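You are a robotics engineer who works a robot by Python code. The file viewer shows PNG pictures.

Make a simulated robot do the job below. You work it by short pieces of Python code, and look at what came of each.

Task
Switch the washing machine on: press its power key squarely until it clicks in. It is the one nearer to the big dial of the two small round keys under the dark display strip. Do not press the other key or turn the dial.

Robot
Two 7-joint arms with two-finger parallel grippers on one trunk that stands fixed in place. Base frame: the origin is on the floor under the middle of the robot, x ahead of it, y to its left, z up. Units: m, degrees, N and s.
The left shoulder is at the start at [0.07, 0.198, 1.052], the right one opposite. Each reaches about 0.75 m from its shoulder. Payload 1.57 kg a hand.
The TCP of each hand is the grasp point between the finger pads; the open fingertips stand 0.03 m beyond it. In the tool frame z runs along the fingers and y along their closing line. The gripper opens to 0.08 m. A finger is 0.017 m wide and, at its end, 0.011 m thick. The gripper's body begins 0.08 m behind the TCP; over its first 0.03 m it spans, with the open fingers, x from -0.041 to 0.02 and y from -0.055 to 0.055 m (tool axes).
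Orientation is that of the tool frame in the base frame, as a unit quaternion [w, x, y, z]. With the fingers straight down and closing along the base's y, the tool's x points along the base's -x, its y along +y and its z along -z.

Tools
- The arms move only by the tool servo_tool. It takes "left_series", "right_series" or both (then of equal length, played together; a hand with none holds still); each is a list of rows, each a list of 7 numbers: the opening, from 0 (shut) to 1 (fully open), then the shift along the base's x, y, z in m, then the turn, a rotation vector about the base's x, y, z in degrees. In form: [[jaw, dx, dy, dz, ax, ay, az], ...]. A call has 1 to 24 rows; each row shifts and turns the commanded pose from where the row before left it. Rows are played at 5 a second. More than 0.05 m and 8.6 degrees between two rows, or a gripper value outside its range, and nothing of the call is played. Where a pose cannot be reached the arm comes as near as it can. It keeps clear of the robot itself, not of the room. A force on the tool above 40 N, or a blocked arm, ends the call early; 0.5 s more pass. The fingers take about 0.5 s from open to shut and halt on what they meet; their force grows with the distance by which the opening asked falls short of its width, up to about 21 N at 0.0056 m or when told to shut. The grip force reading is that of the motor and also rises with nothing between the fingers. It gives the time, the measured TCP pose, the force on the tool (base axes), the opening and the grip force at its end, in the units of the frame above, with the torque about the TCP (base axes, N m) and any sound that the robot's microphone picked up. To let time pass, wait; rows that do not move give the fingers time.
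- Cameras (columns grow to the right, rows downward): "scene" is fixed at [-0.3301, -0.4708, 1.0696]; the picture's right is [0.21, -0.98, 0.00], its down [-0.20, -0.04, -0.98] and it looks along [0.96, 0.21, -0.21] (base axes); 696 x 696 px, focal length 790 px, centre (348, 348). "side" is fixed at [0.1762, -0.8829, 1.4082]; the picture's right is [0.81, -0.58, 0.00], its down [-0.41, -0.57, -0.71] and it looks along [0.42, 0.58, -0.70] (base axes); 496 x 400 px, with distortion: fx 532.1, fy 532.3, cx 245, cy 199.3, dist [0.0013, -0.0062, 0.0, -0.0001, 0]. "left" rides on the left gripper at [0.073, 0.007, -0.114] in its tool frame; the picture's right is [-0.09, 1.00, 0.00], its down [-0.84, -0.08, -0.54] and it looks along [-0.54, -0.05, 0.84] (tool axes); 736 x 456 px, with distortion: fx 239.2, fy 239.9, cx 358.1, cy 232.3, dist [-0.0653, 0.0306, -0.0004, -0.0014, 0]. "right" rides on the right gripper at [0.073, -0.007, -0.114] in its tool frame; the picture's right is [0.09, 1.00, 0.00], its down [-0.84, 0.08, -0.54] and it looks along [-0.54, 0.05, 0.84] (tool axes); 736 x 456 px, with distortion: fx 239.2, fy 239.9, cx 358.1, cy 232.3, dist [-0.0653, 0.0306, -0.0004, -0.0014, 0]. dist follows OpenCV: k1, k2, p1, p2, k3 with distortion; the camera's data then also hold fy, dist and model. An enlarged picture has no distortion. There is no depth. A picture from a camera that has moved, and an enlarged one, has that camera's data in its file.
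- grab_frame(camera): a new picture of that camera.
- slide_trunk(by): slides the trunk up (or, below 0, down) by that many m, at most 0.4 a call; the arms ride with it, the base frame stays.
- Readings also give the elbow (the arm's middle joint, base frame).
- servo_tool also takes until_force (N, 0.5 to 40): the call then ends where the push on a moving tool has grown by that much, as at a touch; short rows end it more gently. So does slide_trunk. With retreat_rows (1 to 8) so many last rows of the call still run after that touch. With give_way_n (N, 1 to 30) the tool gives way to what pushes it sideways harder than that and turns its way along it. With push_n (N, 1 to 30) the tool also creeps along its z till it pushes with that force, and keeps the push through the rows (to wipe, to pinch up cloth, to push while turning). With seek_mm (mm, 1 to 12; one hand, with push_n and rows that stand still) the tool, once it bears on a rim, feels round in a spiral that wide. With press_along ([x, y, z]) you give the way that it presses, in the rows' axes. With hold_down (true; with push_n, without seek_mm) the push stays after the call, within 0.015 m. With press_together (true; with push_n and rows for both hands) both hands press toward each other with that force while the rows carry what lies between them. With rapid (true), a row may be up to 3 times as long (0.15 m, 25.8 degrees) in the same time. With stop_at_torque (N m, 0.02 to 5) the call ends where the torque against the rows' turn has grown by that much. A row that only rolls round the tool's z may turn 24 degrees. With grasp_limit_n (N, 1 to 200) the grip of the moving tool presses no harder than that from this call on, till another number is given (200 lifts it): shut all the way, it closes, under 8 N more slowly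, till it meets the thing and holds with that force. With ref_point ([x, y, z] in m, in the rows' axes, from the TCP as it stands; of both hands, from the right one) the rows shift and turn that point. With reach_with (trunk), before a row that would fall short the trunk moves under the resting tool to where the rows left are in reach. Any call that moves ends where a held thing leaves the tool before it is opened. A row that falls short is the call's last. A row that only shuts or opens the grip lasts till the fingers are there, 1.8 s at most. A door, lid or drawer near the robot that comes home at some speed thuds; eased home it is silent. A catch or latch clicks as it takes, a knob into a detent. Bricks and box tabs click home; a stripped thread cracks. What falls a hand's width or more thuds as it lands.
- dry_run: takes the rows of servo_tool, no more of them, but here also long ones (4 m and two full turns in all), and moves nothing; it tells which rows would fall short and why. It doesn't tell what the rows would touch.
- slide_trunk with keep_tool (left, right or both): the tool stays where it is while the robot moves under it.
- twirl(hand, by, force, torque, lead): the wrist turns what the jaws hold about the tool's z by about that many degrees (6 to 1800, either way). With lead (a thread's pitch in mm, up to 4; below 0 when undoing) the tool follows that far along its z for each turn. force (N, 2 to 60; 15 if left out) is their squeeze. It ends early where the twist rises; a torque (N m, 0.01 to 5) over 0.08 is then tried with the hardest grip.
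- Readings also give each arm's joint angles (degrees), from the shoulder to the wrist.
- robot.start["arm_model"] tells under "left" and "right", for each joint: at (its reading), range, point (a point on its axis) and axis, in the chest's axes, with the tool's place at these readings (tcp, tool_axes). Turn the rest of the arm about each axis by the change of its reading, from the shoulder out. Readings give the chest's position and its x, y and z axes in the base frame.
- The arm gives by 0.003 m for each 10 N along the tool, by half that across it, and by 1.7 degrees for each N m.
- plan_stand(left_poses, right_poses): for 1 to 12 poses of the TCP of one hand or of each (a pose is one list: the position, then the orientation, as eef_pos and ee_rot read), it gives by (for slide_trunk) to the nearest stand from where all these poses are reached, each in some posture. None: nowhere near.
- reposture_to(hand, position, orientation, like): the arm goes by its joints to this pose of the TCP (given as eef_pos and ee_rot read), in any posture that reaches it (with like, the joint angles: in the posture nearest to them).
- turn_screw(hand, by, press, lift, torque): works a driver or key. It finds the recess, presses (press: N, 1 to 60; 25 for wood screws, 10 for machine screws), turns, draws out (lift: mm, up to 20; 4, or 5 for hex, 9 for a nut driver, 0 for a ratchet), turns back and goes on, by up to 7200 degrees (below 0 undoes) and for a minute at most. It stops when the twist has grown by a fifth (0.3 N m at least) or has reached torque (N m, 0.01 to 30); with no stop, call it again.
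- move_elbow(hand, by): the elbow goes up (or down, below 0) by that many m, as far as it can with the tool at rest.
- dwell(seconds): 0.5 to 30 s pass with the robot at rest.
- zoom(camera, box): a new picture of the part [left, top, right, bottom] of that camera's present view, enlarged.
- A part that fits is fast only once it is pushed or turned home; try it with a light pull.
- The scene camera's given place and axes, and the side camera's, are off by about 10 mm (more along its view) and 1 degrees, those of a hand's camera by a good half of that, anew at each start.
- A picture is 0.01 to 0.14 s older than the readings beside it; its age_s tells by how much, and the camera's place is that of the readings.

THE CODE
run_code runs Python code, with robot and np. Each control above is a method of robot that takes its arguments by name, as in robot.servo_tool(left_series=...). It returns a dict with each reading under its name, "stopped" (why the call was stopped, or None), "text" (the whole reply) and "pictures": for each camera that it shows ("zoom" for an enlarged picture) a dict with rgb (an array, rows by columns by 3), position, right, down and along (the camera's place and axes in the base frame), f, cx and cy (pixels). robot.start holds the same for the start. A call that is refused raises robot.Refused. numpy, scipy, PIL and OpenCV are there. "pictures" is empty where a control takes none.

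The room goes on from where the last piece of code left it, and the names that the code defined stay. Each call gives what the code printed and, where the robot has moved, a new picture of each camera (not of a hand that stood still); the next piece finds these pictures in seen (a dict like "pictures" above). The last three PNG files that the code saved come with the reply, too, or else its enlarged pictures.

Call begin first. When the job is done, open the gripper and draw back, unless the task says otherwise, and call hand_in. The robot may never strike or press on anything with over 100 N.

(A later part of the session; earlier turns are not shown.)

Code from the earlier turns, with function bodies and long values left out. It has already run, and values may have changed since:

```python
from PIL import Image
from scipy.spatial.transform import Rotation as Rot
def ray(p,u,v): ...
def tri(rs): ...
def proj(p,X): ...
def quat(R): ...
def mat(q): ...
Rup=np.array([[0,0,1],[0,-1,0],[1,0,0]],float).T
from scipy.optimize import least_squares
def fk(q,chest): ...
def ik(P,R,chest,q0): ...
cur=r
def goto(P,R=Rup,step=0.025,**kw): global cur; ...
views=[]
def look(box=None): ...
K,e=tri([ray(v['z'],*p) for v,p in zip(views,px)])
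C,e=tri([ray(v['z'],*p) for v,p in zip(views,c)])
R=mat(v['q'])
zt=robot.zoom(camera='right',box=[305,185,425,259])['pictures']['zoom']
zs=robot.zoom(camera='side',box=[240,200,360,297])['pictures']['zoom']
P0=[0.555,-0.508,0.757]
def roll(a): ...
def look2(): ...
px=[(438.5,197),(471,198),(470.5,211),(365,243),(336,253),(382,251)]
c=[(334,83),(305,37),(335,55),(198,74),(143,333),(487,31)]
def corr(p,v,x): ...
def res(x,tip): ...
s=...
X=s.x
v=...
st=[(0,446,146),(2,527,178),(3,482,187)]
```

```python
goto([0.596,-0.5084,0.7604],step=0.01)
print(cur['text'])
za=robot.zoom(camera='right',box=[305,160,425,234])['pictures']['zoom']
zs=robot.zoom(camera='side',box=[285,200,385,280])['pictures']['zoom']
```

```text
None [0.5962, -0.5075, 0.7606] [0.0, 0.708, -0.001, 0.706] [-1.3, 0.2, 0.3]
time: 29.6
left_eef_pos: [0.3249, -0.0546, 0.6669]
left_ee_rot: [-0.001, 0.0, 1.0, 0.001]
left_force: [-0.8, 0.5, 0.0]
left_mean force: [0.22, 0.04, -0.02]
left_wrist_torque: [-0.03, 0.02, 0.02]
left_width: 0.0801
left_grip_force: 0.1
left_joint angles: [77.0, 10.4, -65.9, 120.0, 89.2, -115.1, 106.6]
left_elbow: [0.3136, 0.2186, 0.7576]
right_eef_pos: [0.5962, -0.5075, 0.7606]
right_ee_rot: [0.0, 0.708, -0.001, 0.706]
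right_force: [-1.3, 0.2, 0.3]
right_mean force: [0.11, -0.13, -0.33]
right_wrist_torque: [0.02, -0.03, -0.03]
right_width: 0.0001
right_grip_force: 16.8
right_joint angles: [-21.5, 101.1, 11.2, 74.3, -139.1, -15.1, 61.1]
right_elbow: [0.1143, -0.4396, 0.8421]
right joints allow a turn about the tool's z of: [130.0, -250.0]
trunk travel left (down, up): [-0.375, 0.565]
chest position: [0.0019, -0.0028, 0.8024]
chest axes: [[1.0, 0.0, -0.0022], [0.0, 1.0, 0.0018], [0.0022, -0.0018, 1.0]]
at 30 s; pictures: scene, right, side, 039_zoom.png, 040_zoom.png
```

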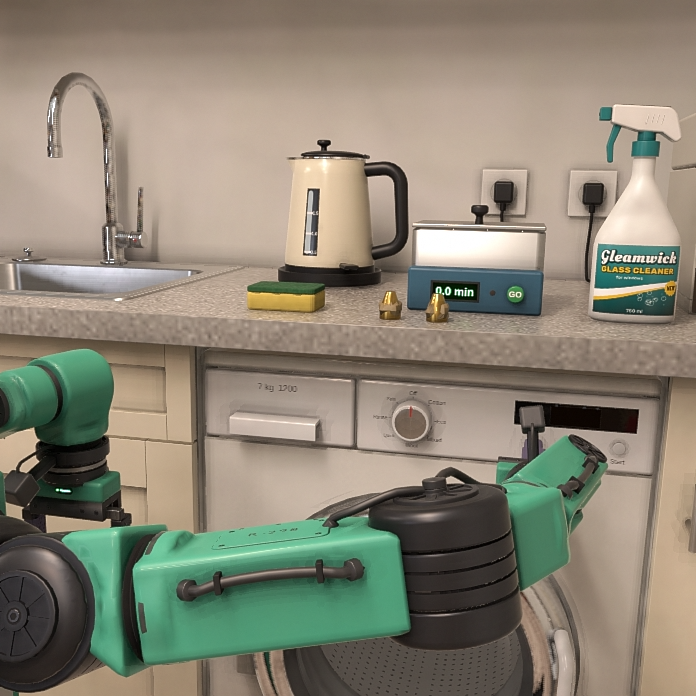

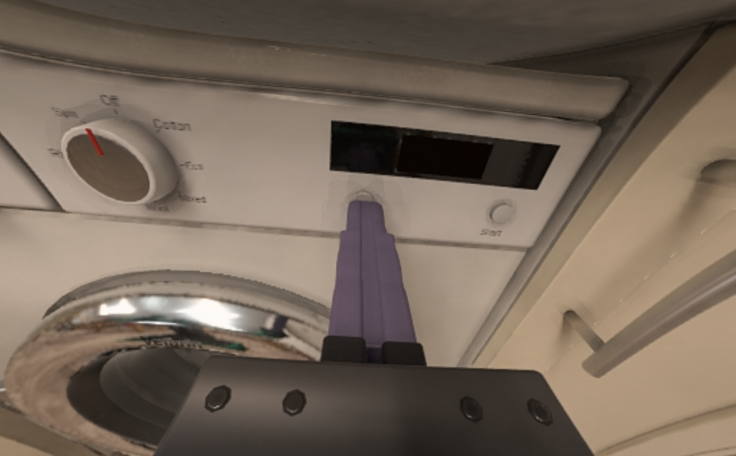

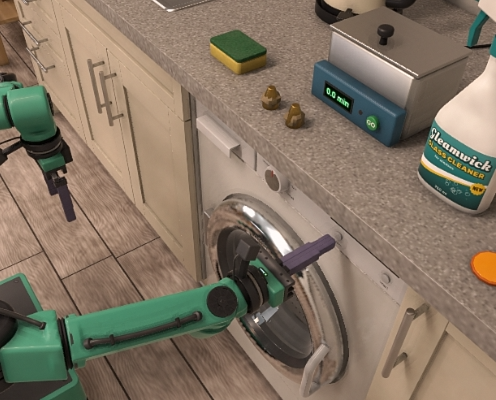

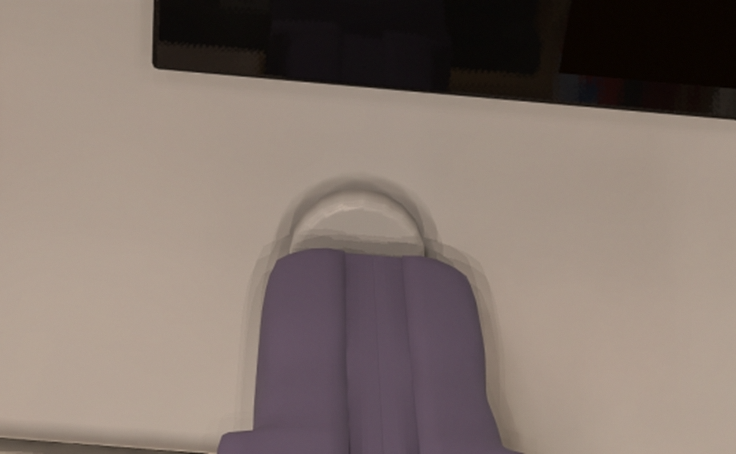

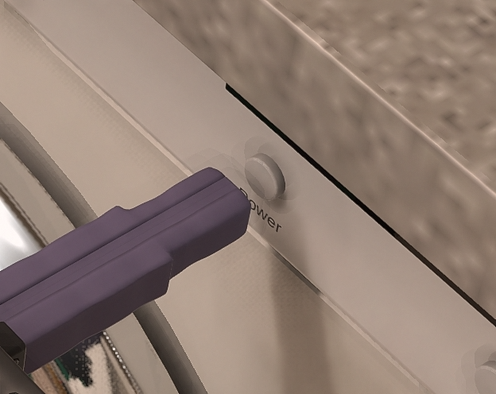

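```python
cur=robot.servo_tool(right_series=[[0,0.001,0,0,0,0,0]]*18,until_force=2.0);print(cur['text'])
zs=robot.zoom(camera='side',box=[285,200,385,280])['pictures']['zoom']
```

```text
time: 33.5
left_eef_pos: [0.3249, -0.0547, 0.6669]
left_ee_rot: [-0.001, 0.0, 1.0, 0.001]
left_force: [-1.1, -0.1, 0.6]
left_wrist_torque: [0.04, -0.01, 0.0]
left_width: 0.0801
left_grip_force: 0.1
left_joint angles: [76.9, 10.4, -65.9, 119.9, 89.2, -115.1, 106.6]
left_elbow: [0.3136, 0.2186, 0.7576]
right_eef_pos: [0.612, -0.5077, 0.7624]
right_ee_rot: [-0.001, 0.708, 0.0, 0.706]
right_force: [-1.3, 1.0, -0.2]
right_wrist_torque: [0.0, 0.0, 0.07]
right_width: 0.0001
right_grip_force: 16.5
right_joint angles: [-34.3, 104.4, 21.3, 69.7, -134.4, -16.9, 59.4]
right_elbow: [0.1321, -0.4412, 0.8469]
right joints allow a turn about the tool's z of: [120.0, -250.0]
trunk travel left (down, up): [-0.377, 0.563]
chest position: [0.0019, -0.0028, 0.8024]
chest axes: [[1.0, 0.0, -0.0022], [0.0, 1.0, 0.0018], [0.0022, -0.0018, 1.0]]
heard: click
stopped in row 17 (right hand): the force on the tool changed by as much as was asked; the commanded pose now lies on the row's line, as far along as the tool got
at 34 s; pictures: scene, right, side, 043_zoom.png
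```

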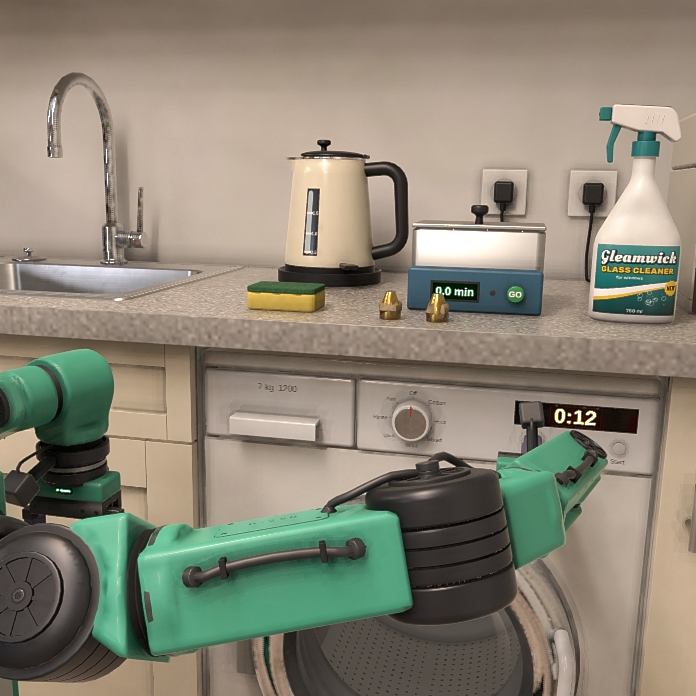

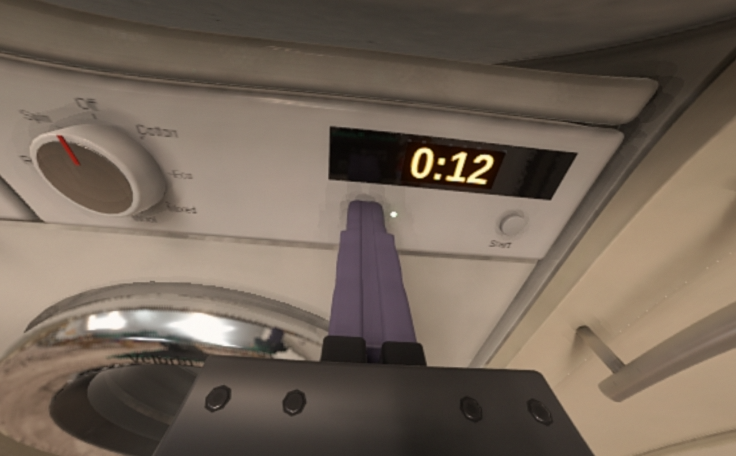

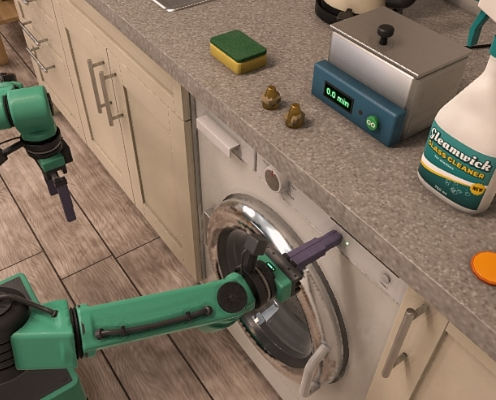

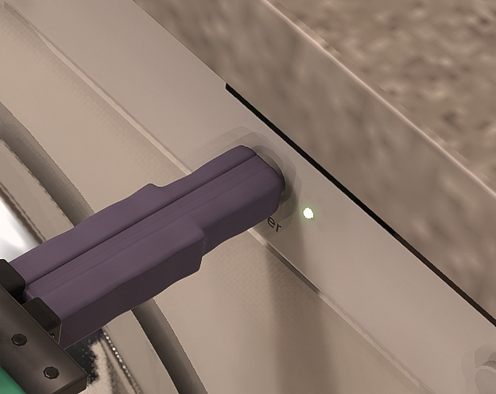

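```python
cur=robot.servo_tool(right_series=[[0,-0.005,0,0,0,0,0]]*2+[[0,-0.02,0,0,0,0,0]]*7+[[1,0,0,0,0,0,0]]*3);print(cur['text'])
d=robot.dwell(seconds=3);print([l for l in d['text'].splitlines() if 'heard' in l])
robot.zoom(camera='right',box=[180,50,520,260]);robot.zoom(camera='scene',box=[370,350,670,500]);
```

```text
time: 36.6
left_eef_pos: [0.325, -0.0546, 0.6668]
left_ee_rot: [-0.001, 0.0, 1.0, 0.001]
left_force: [0.4, 0.0, 0.3]
left_mean force: [-0.07, -0.14, -0.04]
left_wrist_torque: [-0.02, -0.01, -0.01]
left_width: 0.0801
left_grip_force: 0.1
left_joint angles: [76.9, 10.4, -65.9, 119.9, 89.2, -115.1, 106.5]
left_elbow: [0.3136, 0.2186, 0.7576]
right_eef_pos: [0.4611, -0.5087, 0.7622]
right_ee_rot: [0.002, 0.707, -0.005, 0.708]
right_force: [-0.6, -0.4, 0.0]
right_mean force: [0.08, 0.2, -0.07]
right_wrist_torque: [0.0, 0.02, -0.02]
right_width: 0.0798
right_grip_force: 0.1
right_joint angles: [34.3, 123.1, -62.3, 98.0, -109.8, -33.1, 40.9]
right_elbow: [0.0156, -0.4232, 0.9072]
right joints allow a turn about the tool's z of: [130.0, -250.0]
trunk travel left (down, up): [-0.377, 0.563]
chest position: [0.0015, -0.0028, 0.8024]
chest axes: [[1.0, 0.0, -0.0017], [0.0, 1.0, 0.0017], [0.0017, -0.0017, 1.0]]
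[]
at 40 s; pictures: scene, right, side, 047_zoom.png, 048_zoom.png
```

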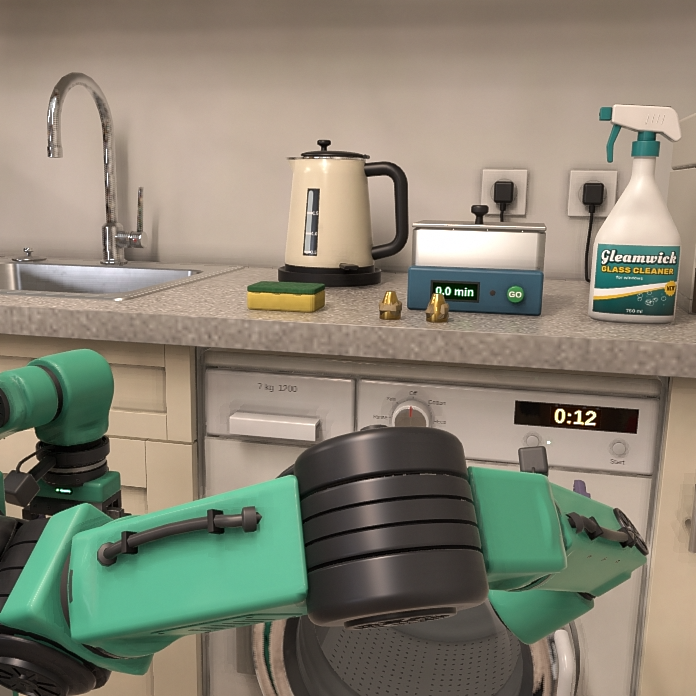

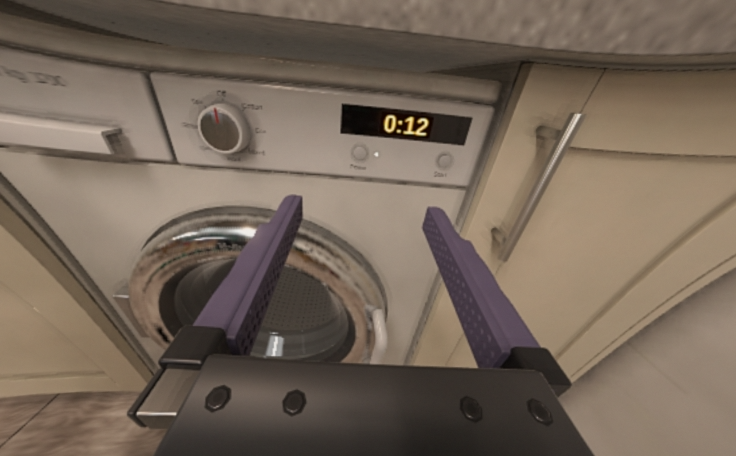

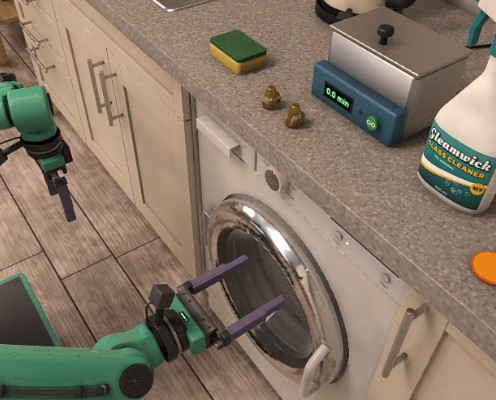

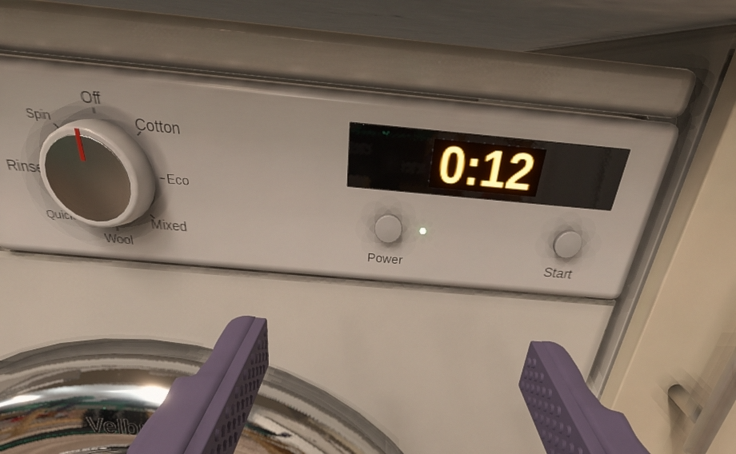

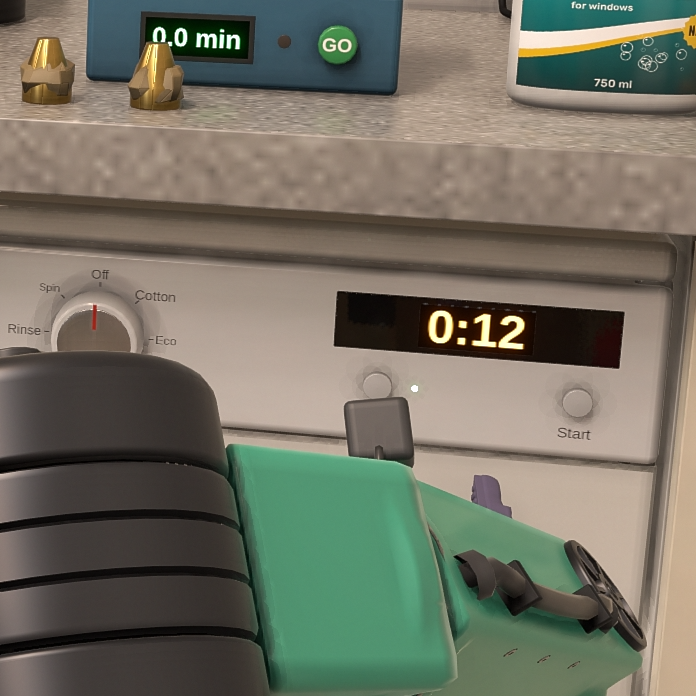

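Request:
hand_in()

```text
Handed in.
```

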